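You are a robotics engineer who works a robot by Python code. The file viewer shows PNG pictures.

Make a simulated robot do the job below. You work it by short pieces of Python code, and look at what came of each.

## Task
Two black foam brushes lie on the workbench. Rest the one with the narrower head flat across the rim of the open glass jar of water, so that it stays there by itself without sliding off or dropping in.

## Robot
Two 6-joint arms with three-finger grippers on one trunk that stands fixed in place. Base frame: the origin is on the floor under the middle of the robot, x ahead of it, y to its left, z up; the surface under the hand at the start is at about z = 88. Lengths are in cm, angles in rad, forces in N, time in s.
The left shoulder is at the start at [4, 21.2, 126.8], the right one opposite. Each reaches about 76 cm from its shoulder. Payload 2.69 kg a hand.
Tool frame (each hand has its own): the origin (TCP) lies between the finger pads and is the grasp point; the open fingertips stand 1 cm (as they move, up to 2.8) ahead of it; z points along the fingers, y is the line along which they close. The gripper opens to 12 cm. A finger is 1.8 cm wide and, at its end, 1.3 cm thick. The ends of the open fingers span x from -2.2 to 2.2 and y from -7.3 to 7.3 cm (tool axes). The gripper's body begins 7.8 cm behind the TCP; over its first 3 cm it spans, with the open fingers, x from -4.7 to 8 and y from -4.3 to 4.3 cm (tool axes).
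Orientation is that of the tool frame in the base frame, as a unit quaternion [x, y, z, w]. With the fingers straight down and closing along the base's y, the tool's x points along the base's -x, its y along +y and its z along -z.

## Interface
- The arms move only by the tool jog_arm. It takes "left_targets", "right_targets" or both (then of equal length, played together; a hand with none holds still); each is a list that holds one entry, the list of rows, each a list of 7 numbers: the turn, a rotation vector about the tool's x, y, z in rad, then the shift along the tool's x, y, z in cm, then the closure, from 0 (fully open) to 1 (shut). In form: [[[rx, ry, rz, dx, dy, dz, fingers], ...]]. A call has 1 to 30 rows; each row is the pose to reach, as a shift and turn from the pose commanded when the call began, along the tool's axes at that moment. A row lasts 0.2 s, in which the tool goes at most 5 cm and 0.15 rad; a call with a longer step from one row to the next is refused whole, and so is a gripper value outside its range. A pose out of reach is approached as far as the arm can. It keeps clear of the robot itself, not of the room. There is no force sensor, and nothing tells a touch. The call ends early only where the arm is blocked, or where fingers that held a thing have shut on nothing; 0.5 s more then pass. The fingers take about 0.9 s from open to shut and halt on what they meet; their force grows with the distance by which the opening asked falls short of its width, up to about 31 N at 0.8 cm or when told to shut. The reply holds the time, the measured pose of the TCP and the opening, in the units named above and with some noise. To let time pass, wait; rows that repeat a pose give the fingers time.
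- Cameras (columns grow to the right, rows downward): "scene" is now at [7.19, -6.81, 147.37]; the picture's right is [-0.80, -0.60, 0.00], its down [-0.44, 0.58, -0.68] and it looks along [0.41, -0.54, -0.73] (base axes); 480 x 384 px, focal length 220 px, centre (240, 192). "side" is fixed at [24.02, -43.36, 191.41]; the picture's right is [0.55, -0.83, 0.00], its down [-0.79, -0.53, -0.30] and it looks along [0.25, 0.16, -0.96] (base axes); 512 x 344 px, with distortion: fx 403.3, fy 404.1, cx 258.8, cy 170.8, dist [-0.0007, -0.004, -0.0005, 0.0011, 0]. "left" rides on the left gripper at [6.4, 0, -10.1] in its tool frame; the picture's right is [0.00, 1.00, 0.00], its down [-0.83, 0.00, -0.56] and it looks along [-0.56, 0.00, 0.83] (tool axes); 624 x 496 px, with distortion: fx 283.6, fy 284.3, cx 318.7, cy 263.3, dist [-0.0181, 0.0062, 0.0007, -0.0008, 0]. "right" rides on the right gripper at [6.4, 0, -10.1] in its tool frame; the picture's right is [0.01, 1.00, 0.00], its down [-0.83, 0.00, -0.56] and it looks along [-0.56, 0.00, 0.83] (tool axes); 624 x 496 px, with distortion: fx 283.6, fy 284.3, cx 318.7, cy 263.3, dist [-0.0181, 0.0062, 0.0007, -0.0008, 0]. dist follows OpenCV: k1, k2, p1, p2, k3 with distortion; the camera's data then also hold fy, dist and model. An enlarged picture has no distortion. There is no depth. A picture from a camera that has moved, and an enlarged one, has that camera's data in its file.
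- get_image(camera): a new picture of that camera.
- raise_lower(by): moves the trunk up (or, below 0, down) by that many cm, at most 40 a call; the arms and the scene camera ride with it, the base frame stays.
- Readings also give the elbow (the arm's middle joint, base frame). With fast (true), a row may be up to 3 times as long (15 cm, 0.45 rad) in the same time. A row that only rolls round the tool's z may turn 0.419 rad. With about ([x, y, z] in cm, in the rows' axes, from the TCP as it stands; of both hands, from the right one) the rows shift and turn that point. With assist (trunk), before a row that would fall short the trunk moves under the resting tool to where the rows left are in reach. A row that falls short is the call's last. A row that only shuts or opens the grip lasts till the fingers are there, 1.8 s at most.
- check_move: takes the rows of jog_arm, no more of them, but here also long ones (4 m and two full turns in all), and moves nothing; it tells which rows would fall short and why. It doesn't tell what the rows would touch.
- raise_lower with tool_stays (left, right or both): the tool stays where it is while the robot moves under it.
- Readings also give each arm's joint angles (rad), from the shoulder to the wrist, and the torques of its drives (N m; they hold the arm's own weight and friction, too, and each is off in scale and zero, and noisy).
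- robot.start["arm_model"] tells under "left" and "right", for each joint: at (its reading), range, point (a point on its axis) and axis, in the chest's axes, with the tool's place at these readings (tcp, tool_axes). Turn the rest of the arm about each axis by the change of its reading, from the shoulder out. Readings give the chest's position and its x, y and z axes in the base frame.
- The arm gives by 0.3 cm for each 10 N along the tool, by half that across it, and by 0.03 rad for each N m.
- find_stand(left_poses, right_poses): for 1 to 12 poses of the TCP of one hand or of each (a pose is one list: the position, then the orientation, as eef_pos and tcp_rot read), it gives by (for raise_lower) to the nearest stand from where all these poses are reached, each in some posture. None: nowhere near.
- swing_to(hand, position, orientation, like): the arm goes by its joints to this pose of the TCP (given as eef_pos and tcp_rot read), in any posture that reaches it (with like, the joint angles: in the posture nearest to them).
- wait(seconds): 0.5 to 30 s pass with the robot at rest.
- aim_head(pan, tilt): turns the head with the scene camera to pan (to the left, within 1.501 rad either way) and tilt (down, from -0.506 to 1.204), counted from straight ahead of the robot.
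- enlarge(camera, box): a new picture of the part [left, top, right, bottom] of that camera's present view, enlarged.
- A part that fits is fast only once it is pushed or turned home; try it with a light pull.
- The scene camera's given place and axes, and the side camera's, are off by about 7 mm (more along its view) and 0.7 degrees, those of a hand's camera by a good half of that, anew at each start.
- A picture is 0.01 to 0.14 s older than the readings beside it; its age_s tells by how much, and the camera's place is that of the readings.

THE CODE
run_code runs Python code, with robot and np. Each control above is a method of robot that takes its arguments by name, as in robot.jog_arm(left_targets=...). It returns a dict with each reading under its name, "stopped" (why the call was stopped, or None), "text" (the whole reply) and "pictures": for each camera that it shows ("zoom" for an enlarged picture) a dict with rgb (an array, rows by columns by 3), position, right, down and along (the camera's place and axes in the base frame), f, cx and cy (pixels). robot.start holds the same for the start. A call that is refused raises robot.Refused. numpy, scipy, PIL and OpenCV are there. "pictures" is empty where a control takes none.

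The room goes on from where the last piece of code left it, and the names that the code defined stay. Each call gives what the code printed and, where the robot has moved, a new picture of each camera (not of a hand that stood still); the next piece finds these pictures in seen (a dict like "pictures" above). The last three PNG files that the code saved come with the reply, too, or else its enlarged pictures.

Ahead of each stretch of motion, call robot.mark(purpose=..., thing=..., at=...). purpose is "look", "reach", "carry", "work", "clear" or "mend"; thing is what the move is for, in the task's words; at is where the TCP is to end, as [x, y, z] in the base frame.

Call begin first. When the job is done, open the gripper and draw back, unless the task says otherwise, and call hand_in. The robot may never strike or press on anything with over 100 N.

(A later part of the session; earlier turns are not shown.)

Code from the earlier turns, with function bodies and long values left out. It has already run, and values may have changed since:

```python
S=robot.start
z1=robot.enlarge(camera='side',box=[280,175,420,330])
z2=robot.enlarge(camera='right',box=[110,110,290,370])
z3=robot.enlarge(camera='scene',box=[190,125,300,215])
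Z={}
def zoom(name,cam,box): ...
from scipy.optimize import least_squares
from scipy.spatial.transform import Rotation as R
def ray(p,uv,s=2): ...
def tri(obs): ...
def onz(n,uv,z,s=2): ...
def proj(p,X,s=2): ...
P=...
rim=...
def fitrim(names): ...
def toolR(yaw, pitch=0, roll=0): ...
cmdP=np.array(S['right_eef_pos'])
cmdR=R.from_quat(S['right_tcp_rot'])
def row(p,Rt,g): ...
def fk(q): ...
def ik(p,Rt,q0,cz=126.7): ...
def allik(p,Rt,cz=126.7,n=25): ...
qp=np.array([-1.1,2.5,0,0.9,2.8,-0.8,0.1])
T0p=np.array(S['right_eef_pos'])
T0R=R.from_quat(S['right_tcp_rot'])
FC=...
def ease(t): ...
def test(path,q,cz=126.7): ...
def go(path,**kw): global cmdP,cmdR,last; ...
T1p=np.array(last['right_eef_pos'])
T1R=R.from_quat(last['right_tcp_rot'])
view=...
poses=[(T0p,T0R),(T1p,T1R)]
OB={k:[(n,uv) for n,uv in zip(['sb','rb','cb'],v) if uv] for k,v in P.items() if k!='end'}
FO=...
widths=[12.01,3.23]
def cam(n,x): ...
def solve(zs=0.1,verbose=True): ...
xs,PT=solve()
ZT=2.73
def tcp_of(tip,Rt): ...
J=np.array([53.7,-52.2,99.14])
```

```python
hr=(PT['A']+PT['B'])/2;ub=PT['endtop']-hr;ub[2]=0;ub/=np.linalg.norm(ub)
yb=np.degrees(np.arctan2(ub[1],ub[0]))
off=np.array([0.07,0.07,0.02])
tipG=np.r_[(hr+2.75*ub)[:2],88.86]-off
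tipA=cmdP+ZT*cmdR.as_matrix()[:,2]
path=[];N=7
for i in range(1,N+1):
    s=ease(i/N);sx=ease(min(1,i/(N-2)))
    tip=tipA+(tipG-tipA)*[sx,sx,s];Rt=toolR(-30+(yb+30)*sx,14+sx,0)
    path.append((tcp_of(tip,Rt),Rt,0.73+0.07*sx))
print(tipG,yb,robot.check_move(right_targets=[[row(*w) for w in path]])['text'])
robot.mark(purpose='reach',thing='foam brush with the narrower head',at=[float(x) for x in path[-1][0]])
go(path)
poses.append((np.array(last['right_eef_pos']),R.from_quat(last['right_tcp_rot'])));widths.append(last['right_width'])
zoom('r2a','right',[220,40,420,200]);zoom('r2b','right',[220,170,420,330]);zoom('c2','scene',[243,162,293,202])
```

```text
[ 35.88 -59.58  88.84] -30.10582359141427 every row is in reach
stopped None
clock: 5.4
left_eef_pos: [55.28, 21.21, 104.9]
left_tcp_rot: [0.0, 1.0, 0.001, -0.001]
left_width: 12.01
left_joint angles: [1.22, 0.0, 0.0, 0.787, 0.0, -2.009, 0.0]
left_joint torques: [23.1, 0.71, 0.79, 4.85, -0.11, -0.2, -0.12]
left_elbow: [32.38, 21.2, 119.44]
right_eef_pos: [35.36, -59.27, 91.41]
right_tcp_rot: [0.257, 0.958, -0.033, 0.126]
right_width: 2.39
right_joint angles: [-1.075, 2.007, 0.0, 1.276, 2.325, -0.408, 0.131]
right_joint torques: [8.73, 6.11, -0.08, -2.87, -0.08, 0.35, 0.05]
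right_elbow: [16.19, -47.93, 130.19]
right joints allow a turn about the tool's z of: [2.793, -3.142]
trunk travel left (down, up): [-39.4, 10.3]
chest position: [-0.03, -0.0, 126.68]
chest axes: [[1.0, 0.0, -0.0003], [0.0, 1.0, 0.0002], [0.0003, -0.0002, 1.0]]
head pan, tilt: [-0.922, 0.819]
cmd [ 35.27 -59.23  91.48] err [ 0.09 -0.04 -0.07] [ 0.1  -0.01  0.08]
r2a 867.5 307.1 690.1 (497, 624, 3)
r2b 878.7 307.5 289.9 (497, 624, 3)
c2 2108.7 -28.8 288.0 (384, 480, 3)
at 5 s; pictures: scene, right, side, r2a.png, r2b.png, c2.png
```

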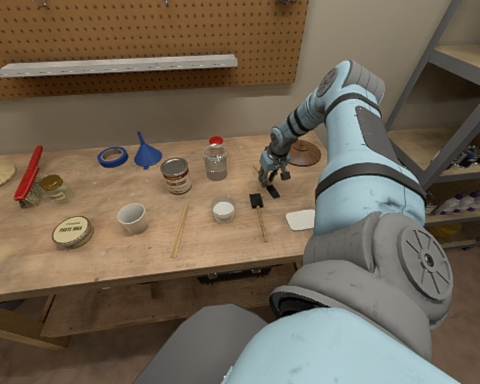

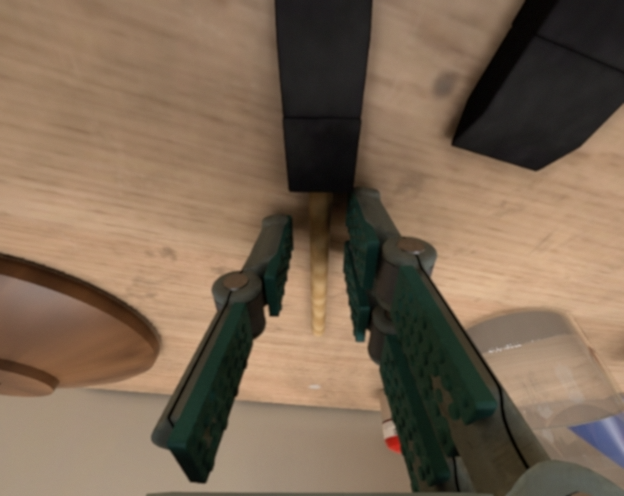

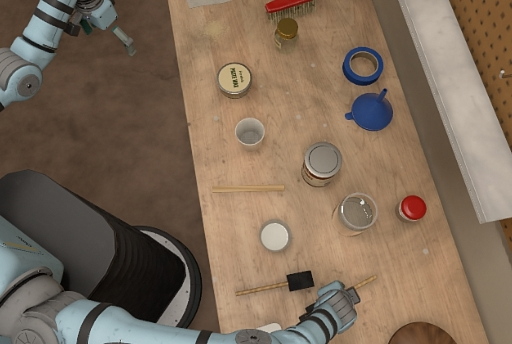

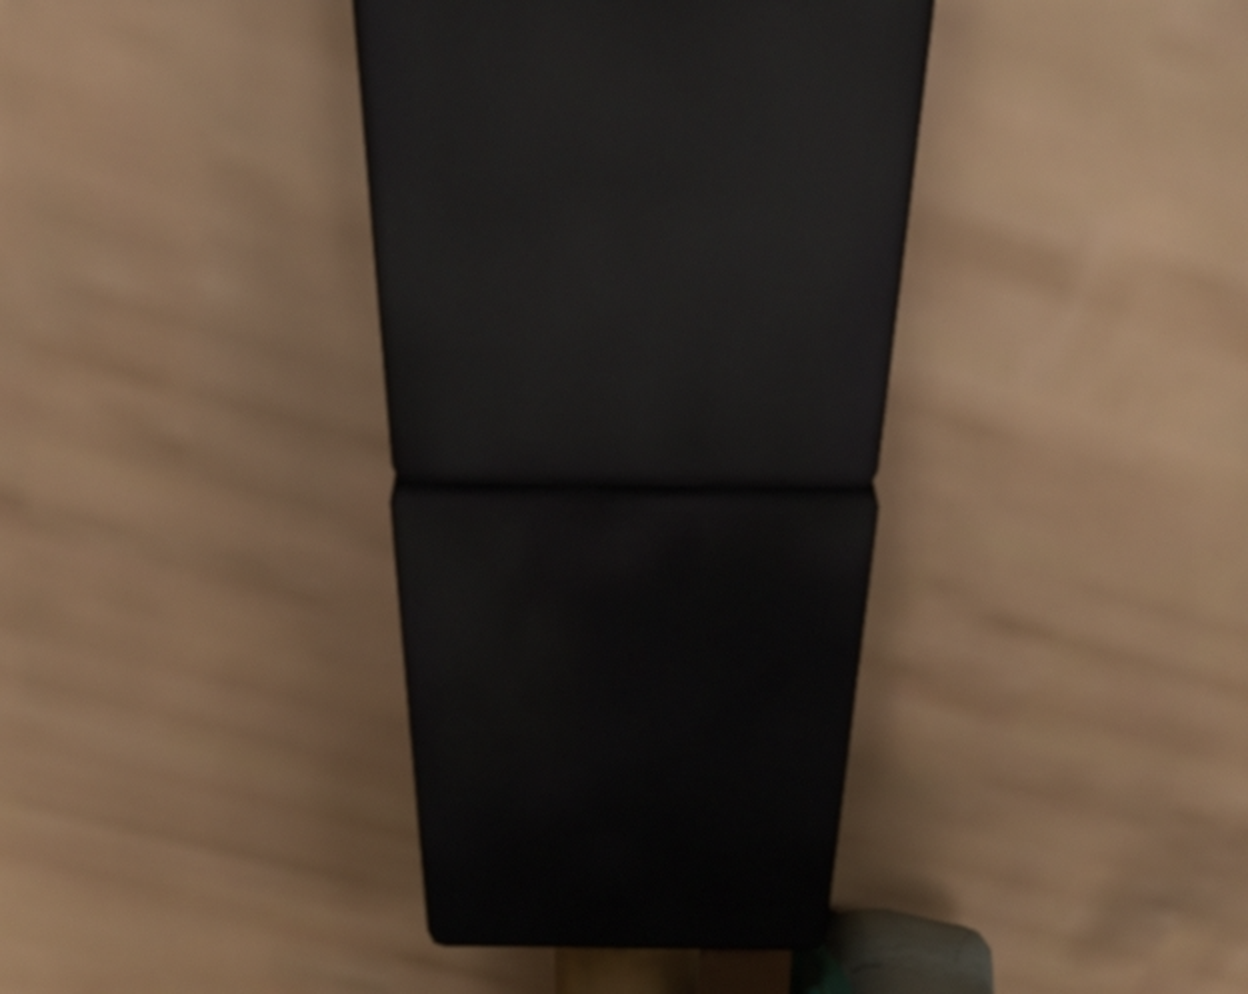

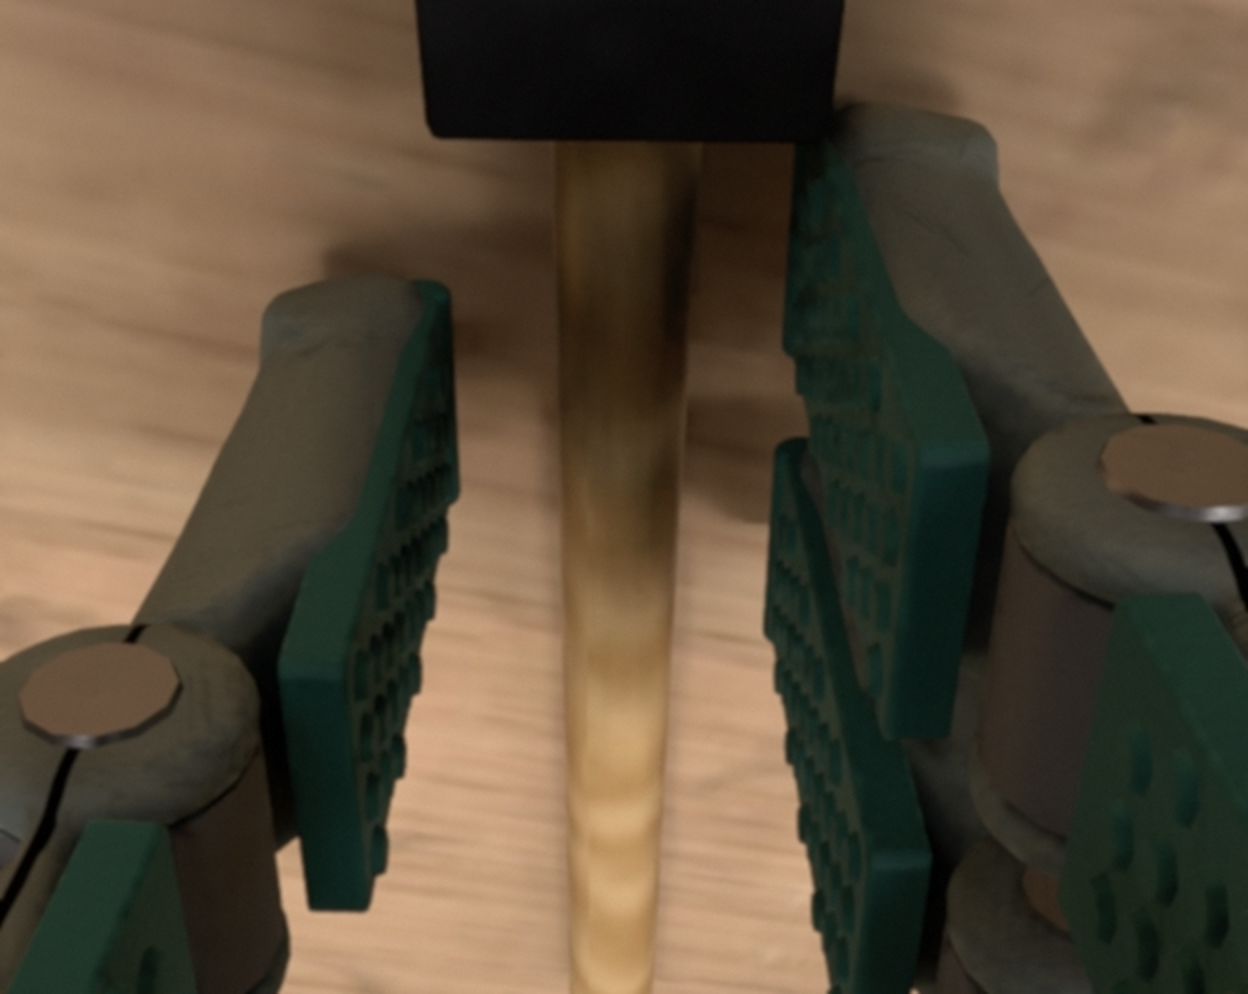

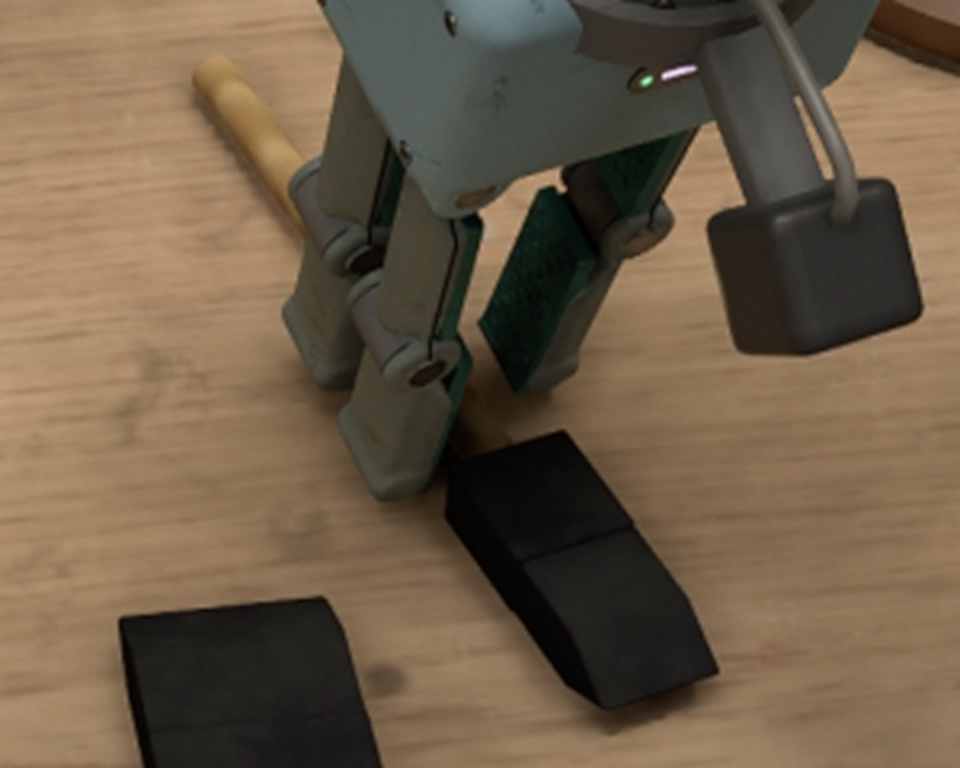

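```python
view.update({'r2a':2,'r2b':2,'c2':'scene'})
OB['A'].append(('r2a',(826,950)));OB['B'].append(('r2a',(430,944)));OB['E'].append(('r2a',(878,487)));OB['F'].append(('r2a',(392,480)))
FO+=[('r2b',(450,281),.9,-1,2),('r2b',(460,500),-.9,-1,2),('r2b',(783,351),.4,1,2),('r2b',(775,438),-.4,1,2),('r2b',(763,636),-2.2,1,2),('c2',(478,324),-.9,-1,2),('c2',(518,396),.9,-1,2)]
xs,PT=solve()
o=18+6*len(poses);zt=xs[o+2];tz=xs[o+len(poses)+4]
for fx in (2.2,.9,-.4):print(fx,(poses[2][0]+poses[2][1].apply([fx,0,zt]))[2]-tz)
for k in ('A','B','E','F','endtop'):print(k,poses[2][1].inv().apply(PT[k]-poses[2][0]))
```

```text
finger r1b -0.4 [2.09 6.59]
cost 25.04311839295952 
 [[ 0.14 -0.06  0.73  0.39  0.25 -0.17]
 [-0.65  0.18  1.4  -0.15 -0.01 -0.04]
 [ 0.02 -0.42  0.91 -0.34 -0.1  -0.33]
 [ 0.   -0.02 -0.01 -0.07  0.04  0.  ]
 [-0.05 -0.03 -0.02  0.06 -0.06 -0.09]
 [ 0.04  0.03  0.04 -0.04  0.01  0.04]]
tipz [0.91 2.62 2.51] rim [ 53.73 -52.24  99.13   4.19] table 88.18897352188485 sd [0.09 0.13 0.15 0.09 0.06 0.13 0.02 0.16]
{'A': array([ 34.15, -57.09,  89.72]), 'B': array([ 32.98, -59.23,  89.61]), 'C': array([ 28.92, -54.15,  89.  ]), 'D': array([ 27.77, -56.19,  88.99]), 'E': array([ 31.8 , -55.75,  89.71]), 'F': array([ 30.61, -57.83,  89.67]), 'grey': array([ 38.  , -64.45,  88.19]), 'dark': array([ 32.82, -53.03,  88.19]), 'W1': array([ 34.49, -53.38,  89.03]), 'W2': array([ 37.23, -50.68,  88.95]), 'W3': array([ 32.11, -51.01,  89.62]), 'W4': array([ 34.86, -48.31,  89.5 ]), 'G2': array([ 57.33, -72.26,  88.19]), 'G3': array([ 73.73, -56.84,  88.19]), 'endtop': array([ 44.8 , -64.67,  89.14])}
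2.2 0.23210287891230053
0.9 0.5677331585547307
-0.4 0.9033634381971751
A [2.5  1.28 1.08]
B [ 2.47 -1.16  1.2 ]
E [5.12 1.26 0.4 ]
F [ 5.12 -1.14  0.43]
endtop [-9.92  0.04  5.  ]
at 5 s; pictures: none, as the robot has not moved
```

```python
pg=cmdP+cmdR.apply([0,0.04,0.24])
robot.mark(purpose='reach',thing='foam brush with the narrower head',at=[float(x) for x in pg])
go([(pg,cmdR,0.85),(pg,cmdR,1.0)])
Tg=(np.array(last['right_eef_pos']),R.from_quat(last['right_tcp_rot']))
zoom('r3a','right',[220,40,420,200]);zoom('r3b','right',[220,180,420,340]);zoom('c3','scene',[243,162,293,202])
```

```text
stopped None
clock: 6.1
left_eef_pos: [55.27, 21.21, 104.9]
left_tcp_rot: [0.0, 1.0, 0.001, -0.001]
left_width: 12.01
left_joint angles: [1.22, 0.0, 0.0, 0.785, 0.0, -2.009, 0.0]
left_joint torques: [22.76, 0.03, 0.59, 5.11, -0.13, -0.25, -0.1]
left_elbow: [32.38, 21.2, 119.44]
right_eef_pos: [35.42, -59.31, 91.26]
right_tcp_rot: [0.257, 0.958, -0.033, 0.127]
right_width: 1.02
right_joint angles: [-1.093, 2.018, 0.0, 1.269, 2.358, -0.4, 0.108]
right_joint torques: [8.17, 6.22, -0.29, -2.97, 0.03, 0.29, -0.03]
right_elbow: [16.56, -47.53, 130.0]
right joints allow a turn about the tool's z of: [2.793, -3.142]
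trunk travel left (down, up): [-39.4, 10.3]
chest position: [-0.04, -0.0, 126.68]
chest axes: [[1.0, 0.0, -0.0003], [0.0, 1.0, 0.0002], [0.0003, -0.0002, 1.0]]
head pan, tilt: [-0.922, 0.819]
cmd [ 35.34 -59.23  91.25] err [ 0.08 -0.08  0.01] [ 0.07 -0.12  0.09]
r3a 867.5 307.1 690.1 (497, 624, 3)
r3b 878.7 307.5 258.8 (497, 624, 3)
c3 2108.7 -28.8 288.0 (384, 480, 3)
at 6 s; pictures: scene, right, side, r3a.png, r3b.png, c3.png
```

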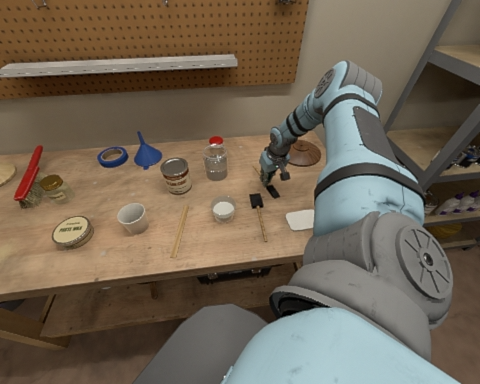

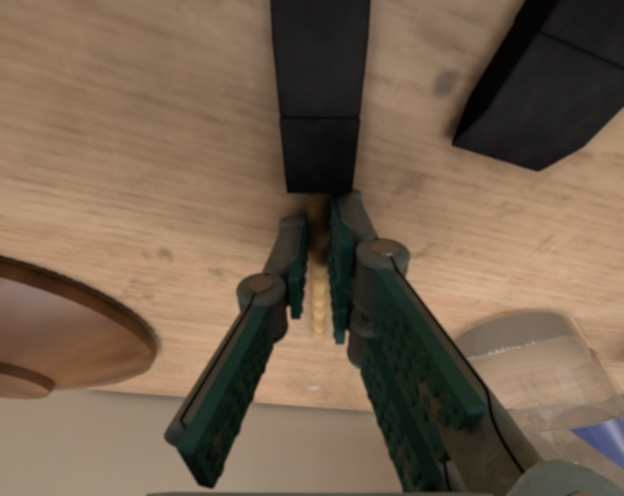

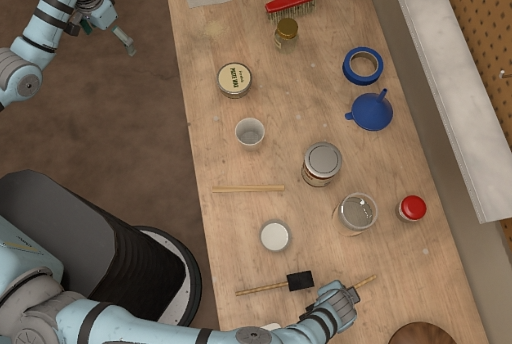

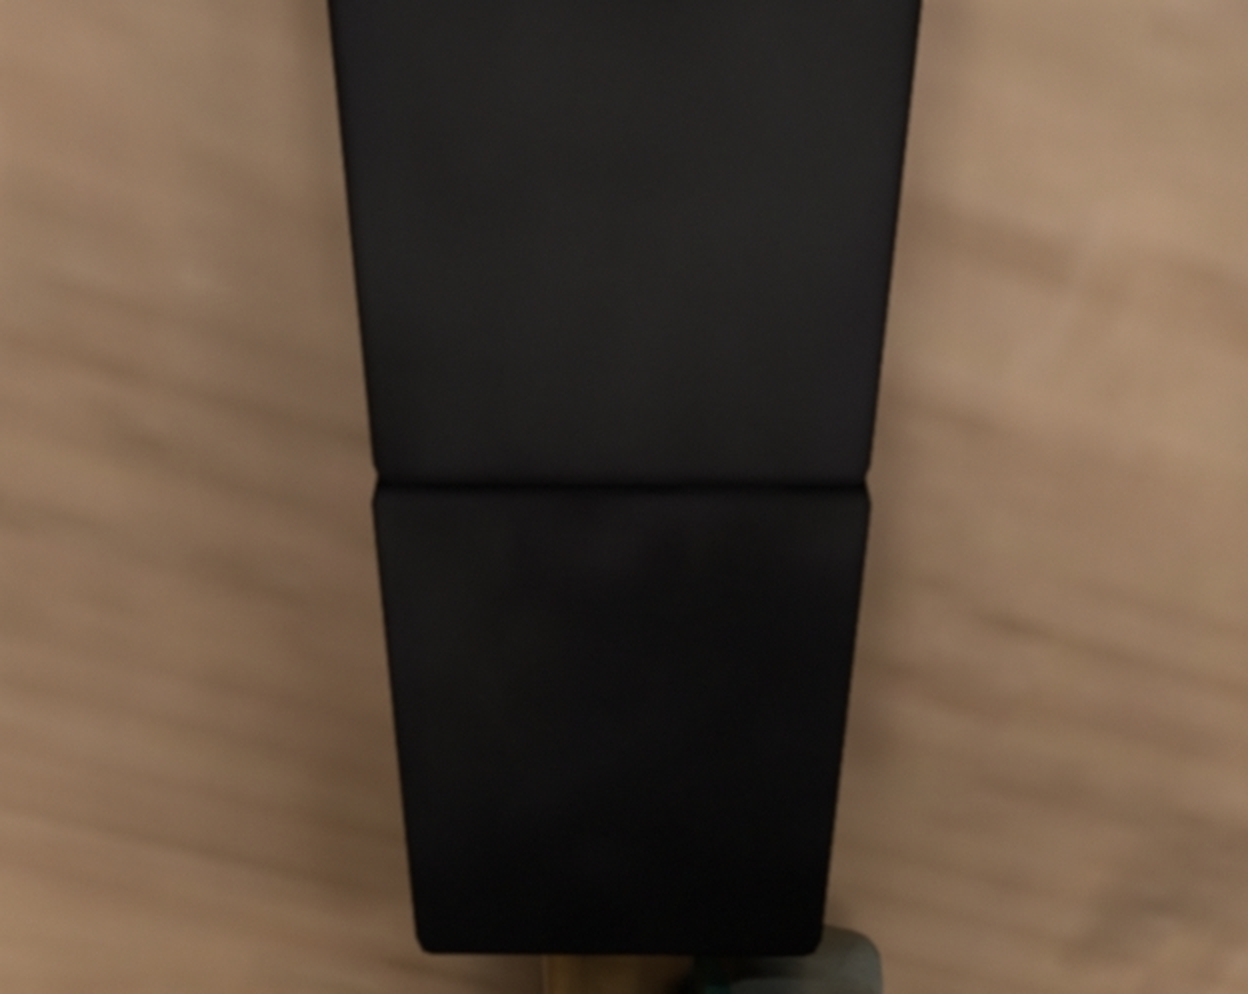

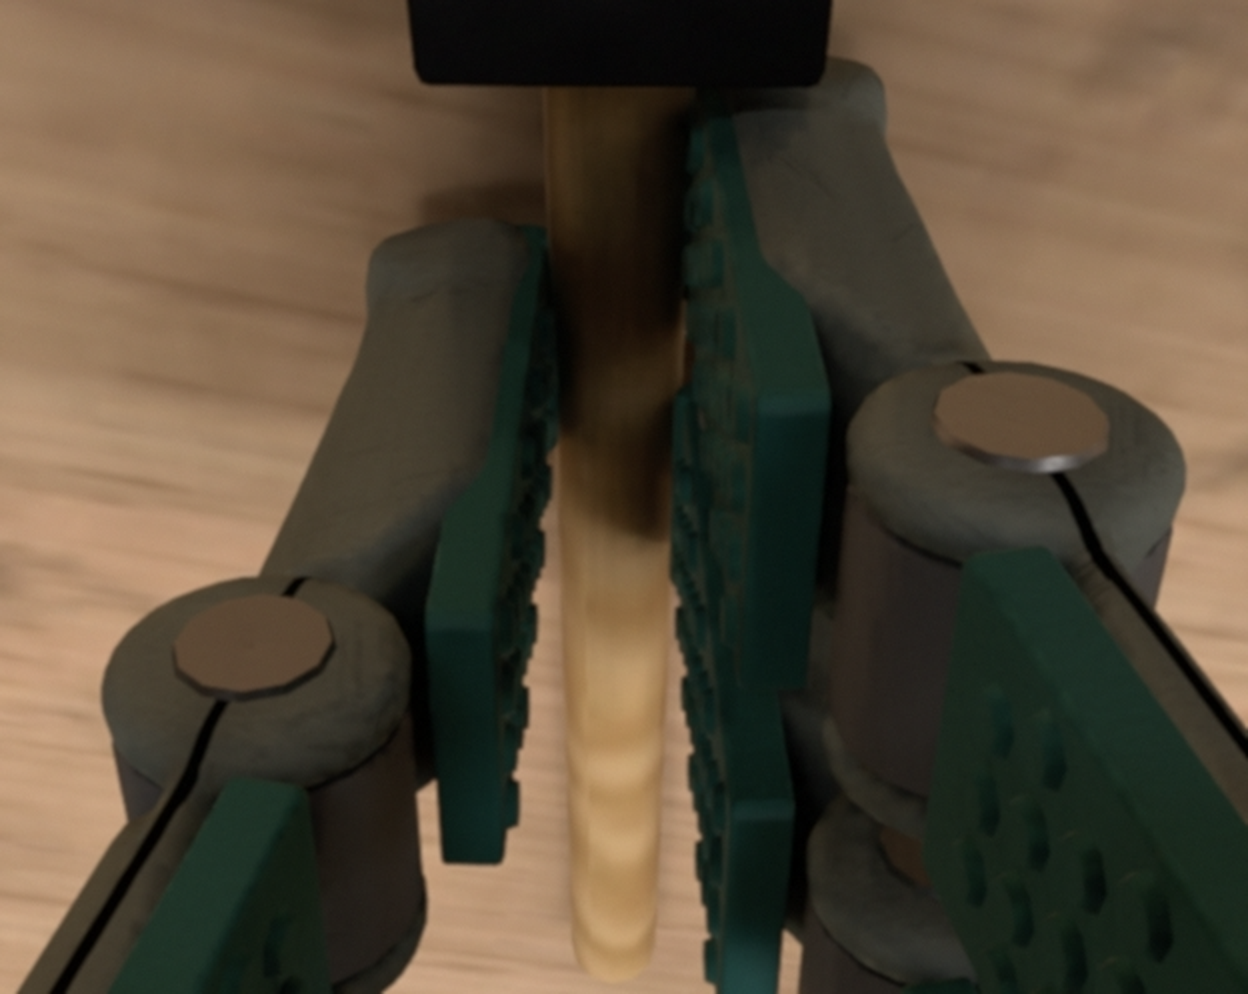

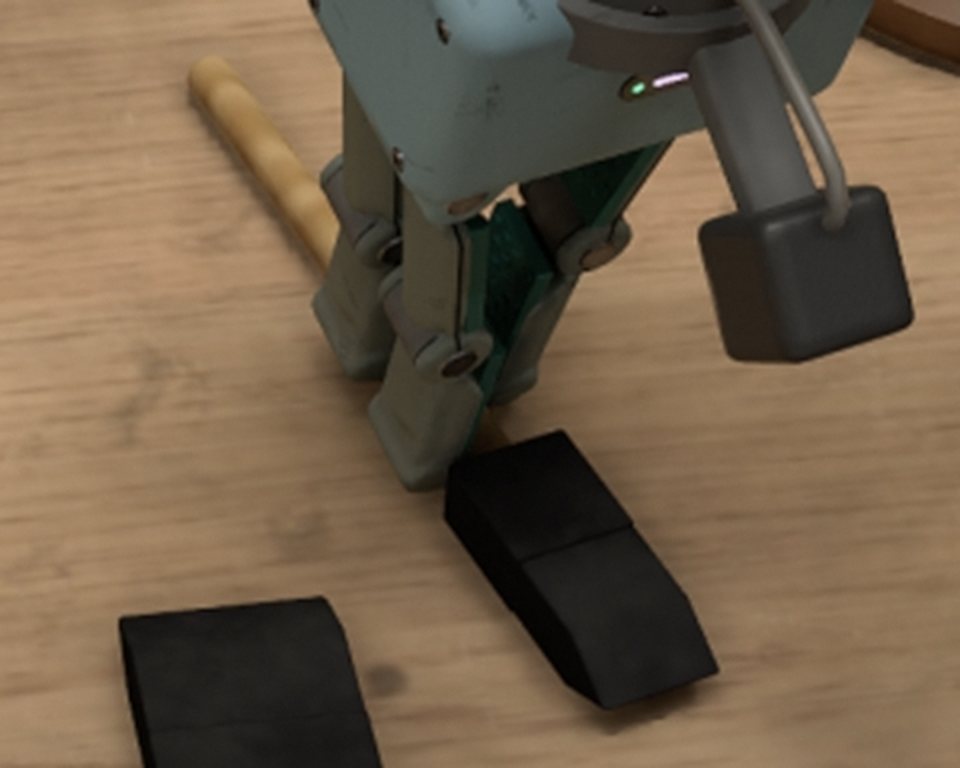

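```python
hr=(PT['A']+PT['B'])/2;J=xs[o+3:o+6].copy()
Hn=Tg[1].inv().apply(np.r_[(hr-0.9*ub)[:2],tz+0.02]-Tg[0]);Hf=Tg[1].inv().apply(np.r_[(hr+7.1*ub)[:2],tz+0.11]-Tg[0])
def place(yaw,pi,ro=0):
    Rt=toolR(yaw,pi,ro);u=np.array([np.cos(np.radians(yaw)),np.sin(np.radians(yaw)),0])
    p=J-4.0*u-Rt.apply(Hn);return p,Rt
for cz in (121,120,119):
  for yaw,pi in [(-30,15),(-30,15.5),(-30,16),(-31,16),(-31,16.5)]:
    p,Rt=place(yaw,pi);print(cz,yaw,pi,p,'gap',round((p+Rt.apply(Hf))[2]-J[2],2),*ik(p,Rt,qp,cz))
pP,RP=place(-30.5,16)
p0=cmdP.copy();p3=pP+[0,0,7];c1=p0+[1,1.5,12];c2=p3+[-11,-4,0]
path=[];N=18
for i in range(1,N+1):
    s=ease(i/N);p=(1-s)**3*p0+3*s*(1-s)**2*c1+3*s*s*(1-s)*c2+s**3*p3
    path.append((p,toolR(yb+(-30.5-yb)*s,15+s),1.0))
test(path,np.array(last['right_joint angles']))
```

```text
121 -30 15 [ 52.9  -51.84 102.18] gap 0.08 [-1.13  2.55  0.    0.72  2.86 -0.97  0.07] 0.26503241180973774
121 -30 15.5 [ 52.88 -51.83 102.21] gap 0.15 [-1.13  2.54  0.    0.72  2.86 -0.96  0.07] 0.10193891968606834
121 -30 16 [ 52.86 -51.81 102.23] gap 0.22 [-1.12  2.54  0.    0.74  2.86 -0.95  0.07] 1.7492600406019564e-12
121 -31 16 [ 52.86 -51.8  102.23] gap 0.22 [-1.12  2.54  0.    0.74  2.85 -0.95  0.1 ] 6.74081859130444e-13
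121 -31 16.5 [ 52.84 -51.79 102.26] gap 0.29 [-1.11  2.54  0.    0.77  2.83 -0.92  0.11] 3.939921571633391e-14
120 -30 15 [ 52.9  -51.84 102.18] gap 0.08 [-1.12  2.55  0.    0.7   2.86 -1.    0.07] 0.1916437068533245
120 -30 15.5 [ 52.88 -51.83 102.21] gap 0.15 [-1.12  2.55  0.    0.7   2.86 -0.99  0.07] 0.02779765838072117
120 -30 16 [ 52.86 -51.81 102.23] gap 0.22 [-1.1   2.54  0.    0.73  2.85 -0.97  0.07] 6.014443670151078e-14
120 -31 16 [ 52.86 -51.8  102.23] gap 0.22 [-1.1   2.55  0.    0.73  2.84 -0.97  0.1 ] 4.31301288934923e-14
120 -31 16.5 [ 52.84 -51.79 102.26] gap 0.29 [-1.09  2.54  0.    0.76  2.83 -0.95  0.11] 2.907329060484557e-14
119 -30 15 [ 52.9  -51.84 102.18] gap 0.08 [-1.11  2.55  0.    0.68  2.86 -1.03  0.06] 0.13583935702800534
119 -30 15.5 [ 52.88 -51.83 102.21] gap 0.15 [-1.1   2.55  0.    0.68  2.86 -1.02  0.06] 1.8943061549993502e-10
119 -30 16 [ 52.86 -51.81 102.23] gap 0.22 [-1.09  2.55  0.    0.72  2.84 -1.    0.07] 4.869072741777635e-14
119 -31 16 [ 52.86 -51.8  102.23] gap 0.22 [-1.09  2.55  0.    0.72  2.84 -1.    0.1 ] 7.379223219282165e-14
119 -31 16.5 [ 52.84 -51.79 102.26] gap 0.29 [-1.07  2.54  0.    0.75  2.82 -0.97  0.11] 5.1363971530662496e-14
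[ 35.37 -59.19  91.56] 0.3 [-1.07  2.01  0.    1.28  2.31 -0.41  0.15] 0.0
[ 35.46 -59.07  92.46] 0.9 [-1.01  1.99  0.    1.3   2.22 -0.45  0.21] 0.0
[ 35.64 -58.88  93.81] 1.4 [-0.93  1.96  0.    1.33  2.1  -0.51  0.29] 0.0
[ 35.94 -58.63  95.5 ] 1.7 [-0.83  1.93  0.    1.36  2.   -0.58  0.36] 0.0
[ 36.4  -58.32  97.39] 2.0 [-0.73  1.92  0.    1.39  1.93 -0.66  0.4 ] 0.0
[ 37.05 -57.95  99.37] 2.1 [-0.66  1.92  0.    1.4   1.91 -0.73  0.42] 0.0
[ 37.92 -57.51 101.31] 2.2 [-0.63  1.96  0.    1.4   1.93 -0.77  0.43] 0.0
[ 39.02 -57.01 103.12] 2.2 [-0.62  2.01  0.    1.39  1.99 -0.79  0.42] 0.0
[ 40.35 -56.45 104.74] 2.2 [-0.64  2.08  0.    1.36  2.08 -0.79  0.39] 0.0
[ 41.89 -55.85 106.11] 2.1 [-0.68  2.16  0.    1.32  2.19 -0.79  0.35] 0.0
[ 43.59 -55.2  107.2 ] 2.1 [-0.73  2.23  0.    1.26  2.31 -0.8   0.3 ] 0.0
[ 45.39 -54.53 108.02] 2.1 [-0.79  2.31  0.    1.19  2.42 -0.81  0.25] 0.0
[ 47.21 -53.86 108.59] 2.0 [-0.85  2.37  0.    1.1   2.54 -0.83  0.21] 0.0
[ 48.96 -53.23 108.95] 1.9 [-0.92  2.43  0.    1.01  2.64 -0.86  0.16] 0.0
[ 50.51 -52.66 109.13] 1.7 [-0.98  2.48  0.    0.91  2.72 -0.9   0.13] 0.0
[ 51.75 -52.21 109.21] 1.3 [-1.04  2.51  0.    0.82  2.79 -0.93  0.11] 0.0
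[ 52.57 -51.91 109.23] 0.9 [-1.08  2.54  0.    0.75  2.83 -0.96  0.09] 0.0
[ 52.86 -51.81 109.23] 0.3 [-1.1   2.55  0.    0.73  2.84 -0.98  0.09] 0.0
every row is in reach
at 6 s; pictures: scene, side
```

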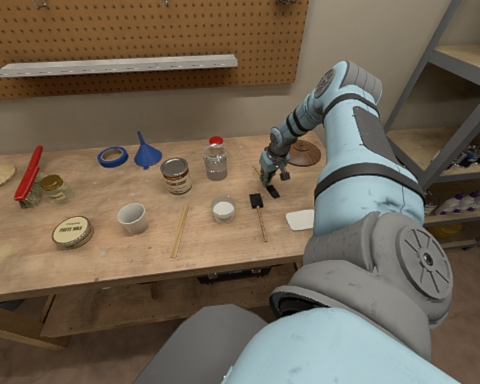

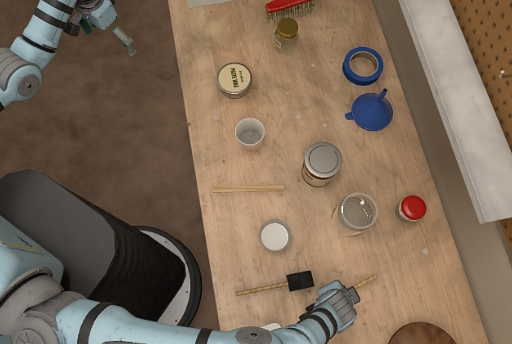

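```python
Z['S0']=S['pictures']['scene'];Z['D0']=S['pictures']['side']
sh,e=tri([('S0',(2*237,2*64)),('D0',(2*481,2*222))]);sh2=onz('S0',(2*100,2*71),sh[2]);print(sh,e,sh2)
d=(sh2-sh)[:2];d/=np.linalg.norm(d);v=J[:2]-sh[:2];dist=abs(d[0]*v[1]-d[1]*v[0]);print('shelf edge from jar axis',dist)
if dist>12:
    robot.mark(purpose='carry',thing='foam brush with the narrower head',at=[float(x) for x in path[-1][0]])
    go(path)
    zoom('r4a','right',[220,40,420,200]);zoom('r4b','right',[220,110,420,345]);zoom('c4','scene',[190,125,245,184])
```

```text
[ 54.57 -67.8  124.24] [0.07, 0.07] [ 83.29 -38.17 124.24]
shelf edge from jar axis 11.429915220357463
at 6 s; pictures: none, as the robot has not moved
```

```python
robot.mark(purpose='carry',thing='foam brush with the narrower head',at=[float(x) for x in path[-1][0]])
go(path)
zoom('r4a','right',[220,40,420,200]);zoom('r4b','right',[220,110,420,345]);zoom('c4','scene',[190,125,245,184])
```

```text
stopped None
clock: 10.2
left_eef_pos: [55.27, 21.21, 104.9]
left_tcp_rot: [0.0, 1.0, 0.001, -0.001]
left_width: 12.01
left_joint angles: [1.22, 0.0, 0.0, 0.787, 0.0, -2.009, 0.0]
left_joint torques: [23.12, 0.71, 0.68, 4.78, -0.12, -0.23, -0.11]
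left_elbow: [32.38, 21.2, 119.44]
right_eef_pos: [52.91, -51.81, 109.12]
right_tcp_rot: [0.262, 0.955, -0.036, 0.134]
right_width: 1.02
right_joint angles: [-1.096, 2.543, 0.0, 0.731, 2.847, -0.976, 0.087]
right_joint torques: [14.37, 3.9, -0.04, -4.64, -0.03, 0.47, -0.01]
right_elbow: [26.79, -37.68, 135.29]
right joints allow a turn about the tool's z of: [2.793, -2.967]
trunk travel left (down, up): [-39.4, 10.3]
chest position: [-0.03, -0.01, 126.68]
chest axes: [[1.0, 0.0, -0.0003], [0.0, 1.0, 0.0002], [0.0003, -0.0002, 1.0]]
head pan, tilt: [-0.922, 0.819]
cmd [ 52.86 -51.81 109.23] err [ 0.05 -0.   -0.11] [ 0.1  -0.   -0.17]
r4a 867.5 307.1 690.1 (497, 624, 3)
r4b 596.9 308.8 324.6 (497, 624, 3)
c4 1429.6 386.4 436.1 (384, 480, 3)
at 10 s; pictures: scene, right, side, r4a.png, r4b.png, c4.png
```

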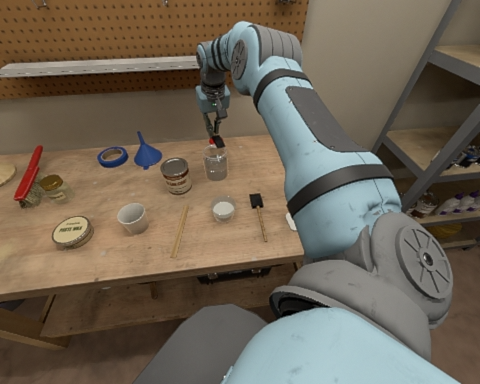

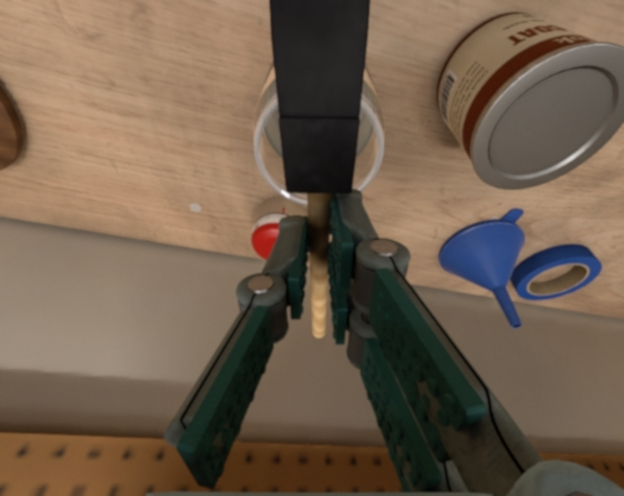

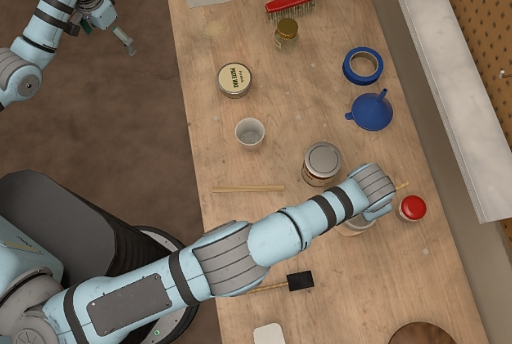

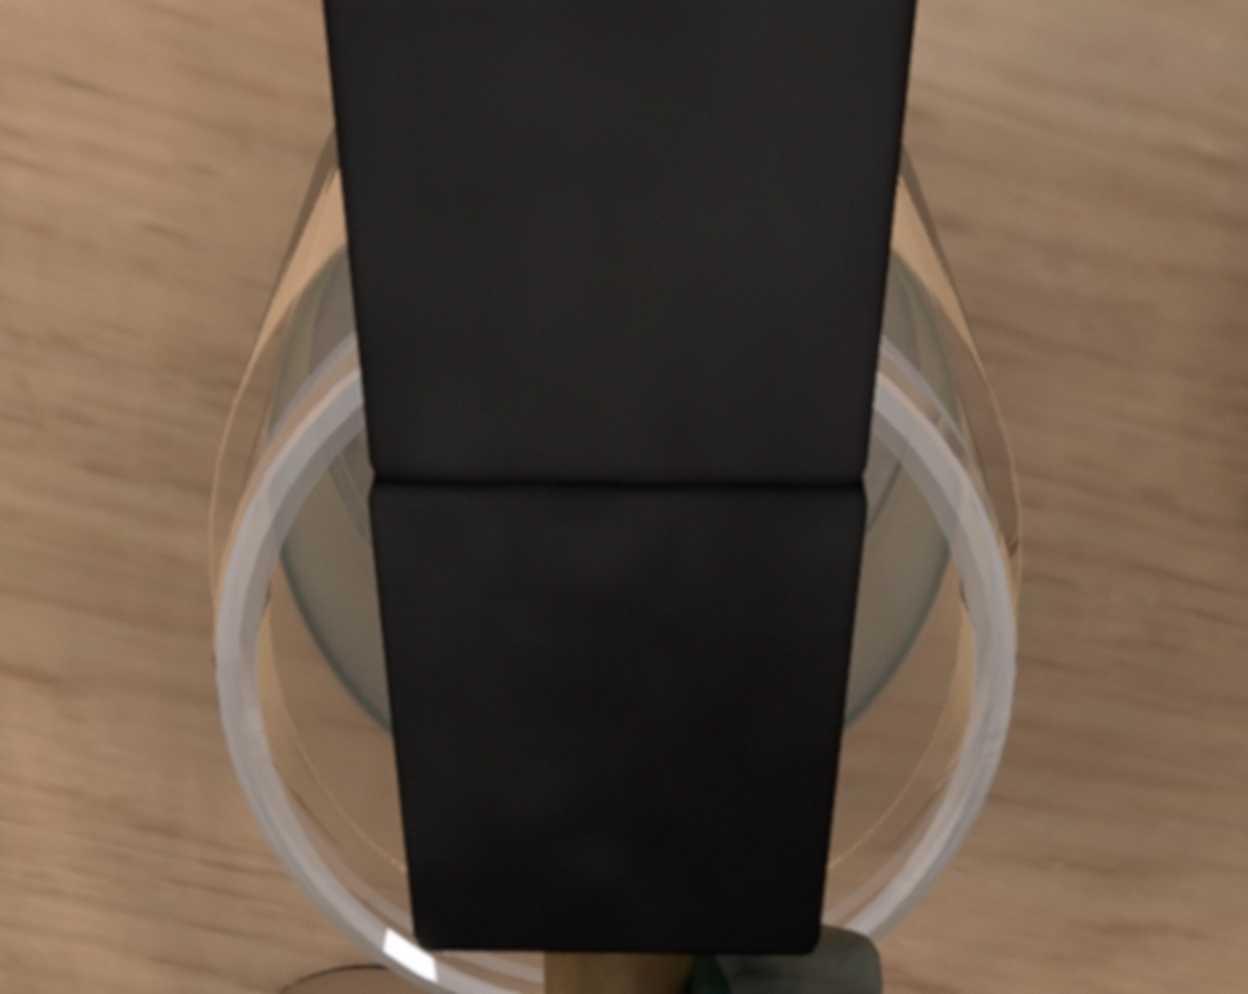

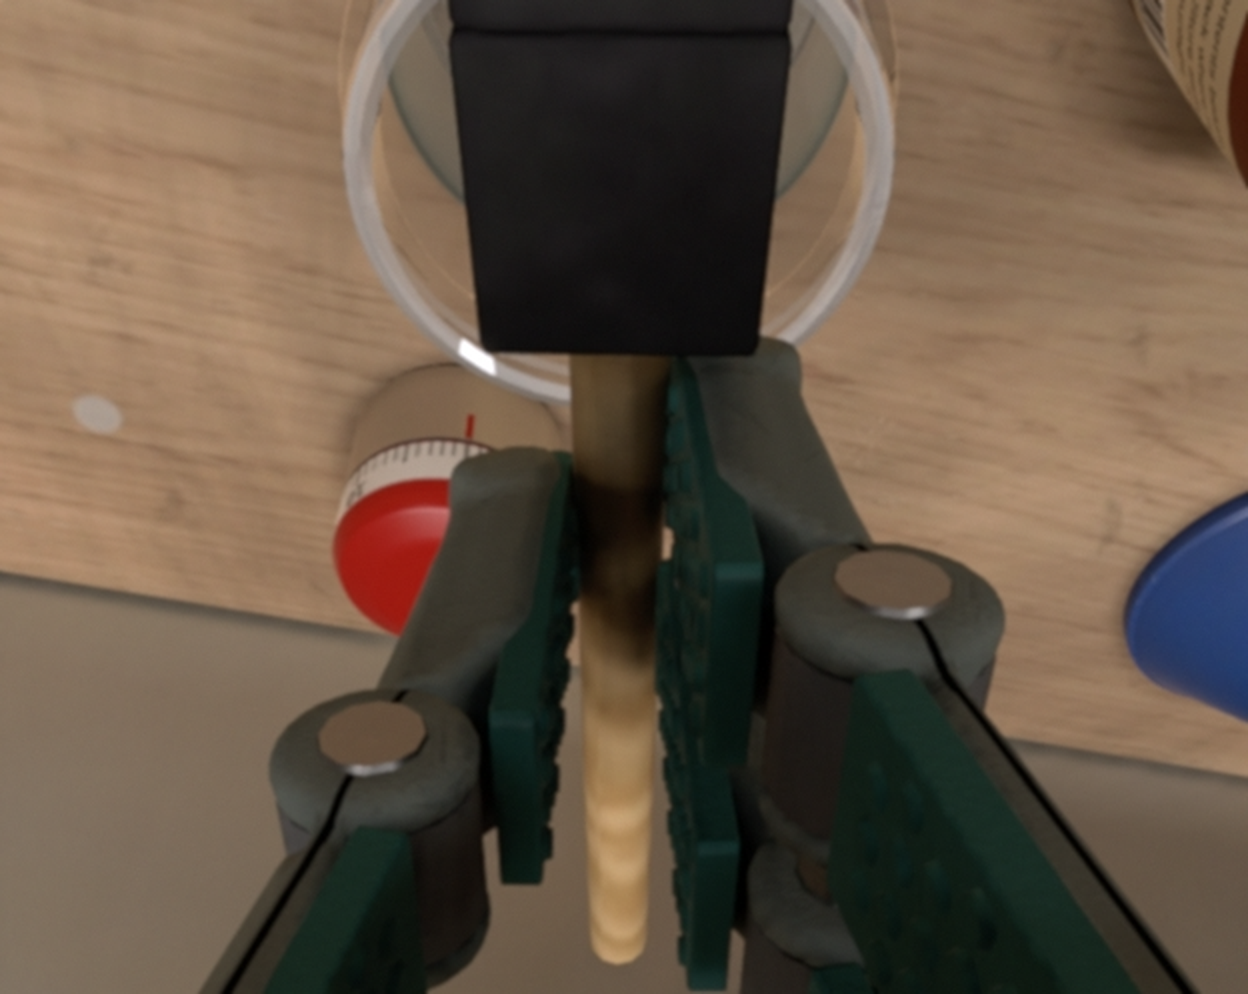

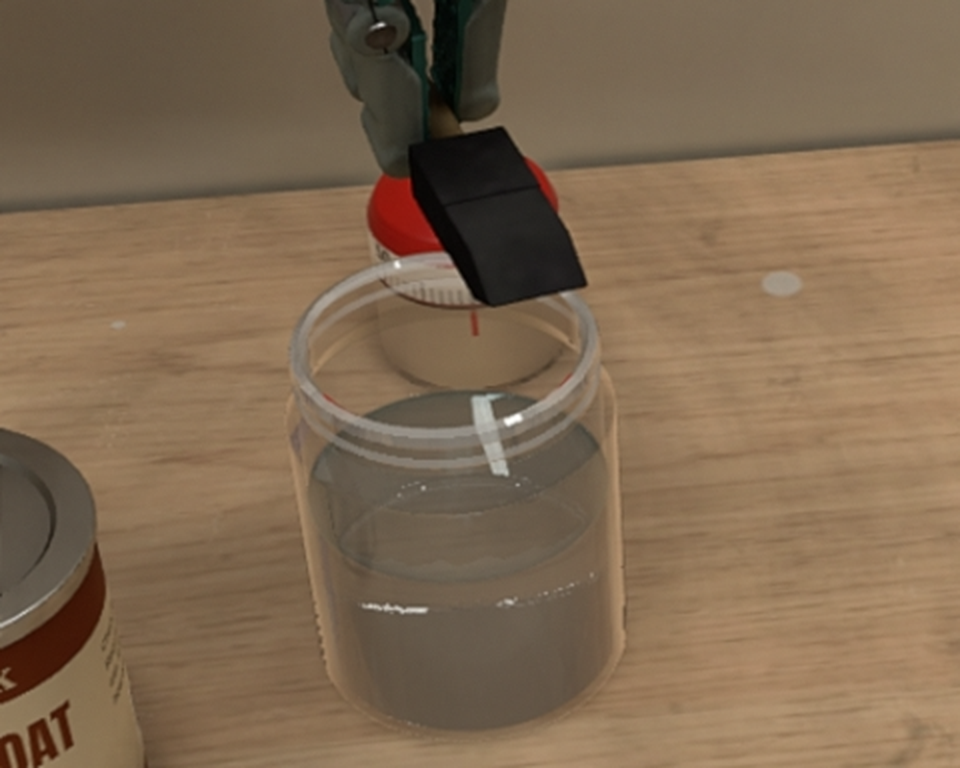

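```python
poses.append((np.array(last['right_eef_pos']),R.from_quat(last['right_tcp_rot'])));widths.append(1.02)
view.update({'r4a':3,'r4b':3,'c4':'scene'})
OB['G2'].append(('r4b',(97,414)))
FO.append(('r4b',(572,453),.9,-1,3))
rim['r4a']=[(355,378),(290,445),(240,540),(217,650),(230,760),(280,865),(360,945),(440,990),(880,935),(950,855),(1000,760),(1016,660),(995,545),(945,450),(880,385)]
rim['r4b']=[(565,405)]
xs,PT2=solve(verbose=False)
o=18+6*len(poses);J=xs[o+4:o+7].copy();tz=xs[o+8];hr=(PT2['A']+PT2['B'])/2
Hn=Tg[1].inv().apply(np.r_[(hr-0.9*ub)[:2],tz+0.02]-Tg[0]);Hf=Tg[1].inv().apply(np.r_[(hr+7.1*ub)[:2],tz+0.11]-Tg[0])
p,Rt=poses[3];u=np.array([np.cos(np.radians(-30.5)),np.sin(np.radians(-30.5)),0]);w=np.array([-u[1],u[0],0])
for H in (Hn,Hf):
    d=p+Rt.apply(H)-J;print(d@u,d@w,d[2])
for k,uv in (('A',(411,146)),('B',(504,127)),('C',(491,307)),('D',(587,286))):
    print(k,uv,proj(cam('c4',xs),p+Rt.apply(Tg[1].inv().apply(PT2[k]-Tg[0]))))
```

```text
cost 29.40593014330494 
 [[ 0.3  -0.14  0.64  0.37  0.17 -0.11]
 [-0.69  0.13  1.37 -0.19  0.01 -0.03]
 [ 0.   -0.43  0.9  -0.32 -0.12 -0.35]
 [ 0.01 -0.01 -0.01 -0.08  0.07  0.03]
 [-0.03 -0.02 -0.    0.07 -0.07 -0.09]
 [ 0.05  0.03  0.05 -0.05  0.02  0.04]
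 [-0.04 -0.01 -0.03  0.01 -0.04 -0.04]]
tipz [0.91 2.63 2.52 2.47] rim [ 53.78 -52.27  99.09   4.18] table 88.16761726430771 sd [0.09 0.13 0.14 0.22 0.08 0.05 0.12 0.02 0.15]
-4.016036135841878 0.03156330778703701 6.915021729143788
3.98155588590883 -0.004638301866515741 7.127886233201863
A (411, 146) [405.06 143.39]
B (504, 127) [500.24 124.99]
C (491, 307) [487.8  307.28]
D (587, 286) [583.08 284.57]
at 10 s; pictures: none, as the robot has not moved
```

```python
robot.mark(purpose='carry',thing='foam brush with the narrower head',at=[float(x) for x in cmdP+[0,0,-6.88]])
last=robot.raise_lower(by=-6.88);print(last['stopped'],last['text'])
cmdP=cmdP+[0,0,-6.88]
zoom('r5a','right',[220,40,420,200]);zoom('r5b','right',[220,110,420,345])
sc=robot.get_image(camera='scene')['pictures']['scene'];c=proj(sc,[52.5,-52,100.6],1);print(c)
zoom('c5','scene',[int(c[0]-25),int(c[1]-20),int(c[0]+25),int(c[1]+20)])
```

```text
None clock: 11.7
left_eef_pos: [55.28, 21.2, 97.98]
left_tcp_rot: [0.0, 1.0, 0.001, -0.001]
left_width: 12.01
left_joint angles: [1.218, 0.0, 0.0, 0.792, 0.0, -2.011, 0.0]
left_joint torques: [22.0, 0.61, 0.61, 4.89, -0.13, -0.14, -0.09]
left_elbow: [32.62, 21.27, 112.23]
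right_eef_pos: [53.02, -51.92, 102.34]
right_tcp_rot: [0.262, 0.955, -0.036, 0.134]
right_width: 1.02
right_joint angles: [-1.101, 2.543, 0.0, 0.724, 2.85, -0.979, 0.084]
right_joint torques: [13.53, 4.78, 0.04, -4.89, -0.01, 0.44, 0.04]
right_elbow: [26.68, -37.67, 128.36]
trunk travel left (down, up): [-32.6, 17.2]
chest position: [-0.03, 0.04, 119.94]
chest axes: [[1.0, 0.0, -0.0002], [0.0, 1.0, 0.0002], [0.0002, -0.0002, 1.0]]
head pan, tilt: [-0.922, 0.819]
r5a 867.5 307.1 690.1 (497, 624, 3)
r5b 596.9 308.8 324.6 (497, 624, 3)
[213.37 134.5 ]
c5 2108.7 499.2 748.8 (384, 480, 3)
at 12 s; pictures: scene, right, left, side, r5a.png, r5b.png, c5.png
```

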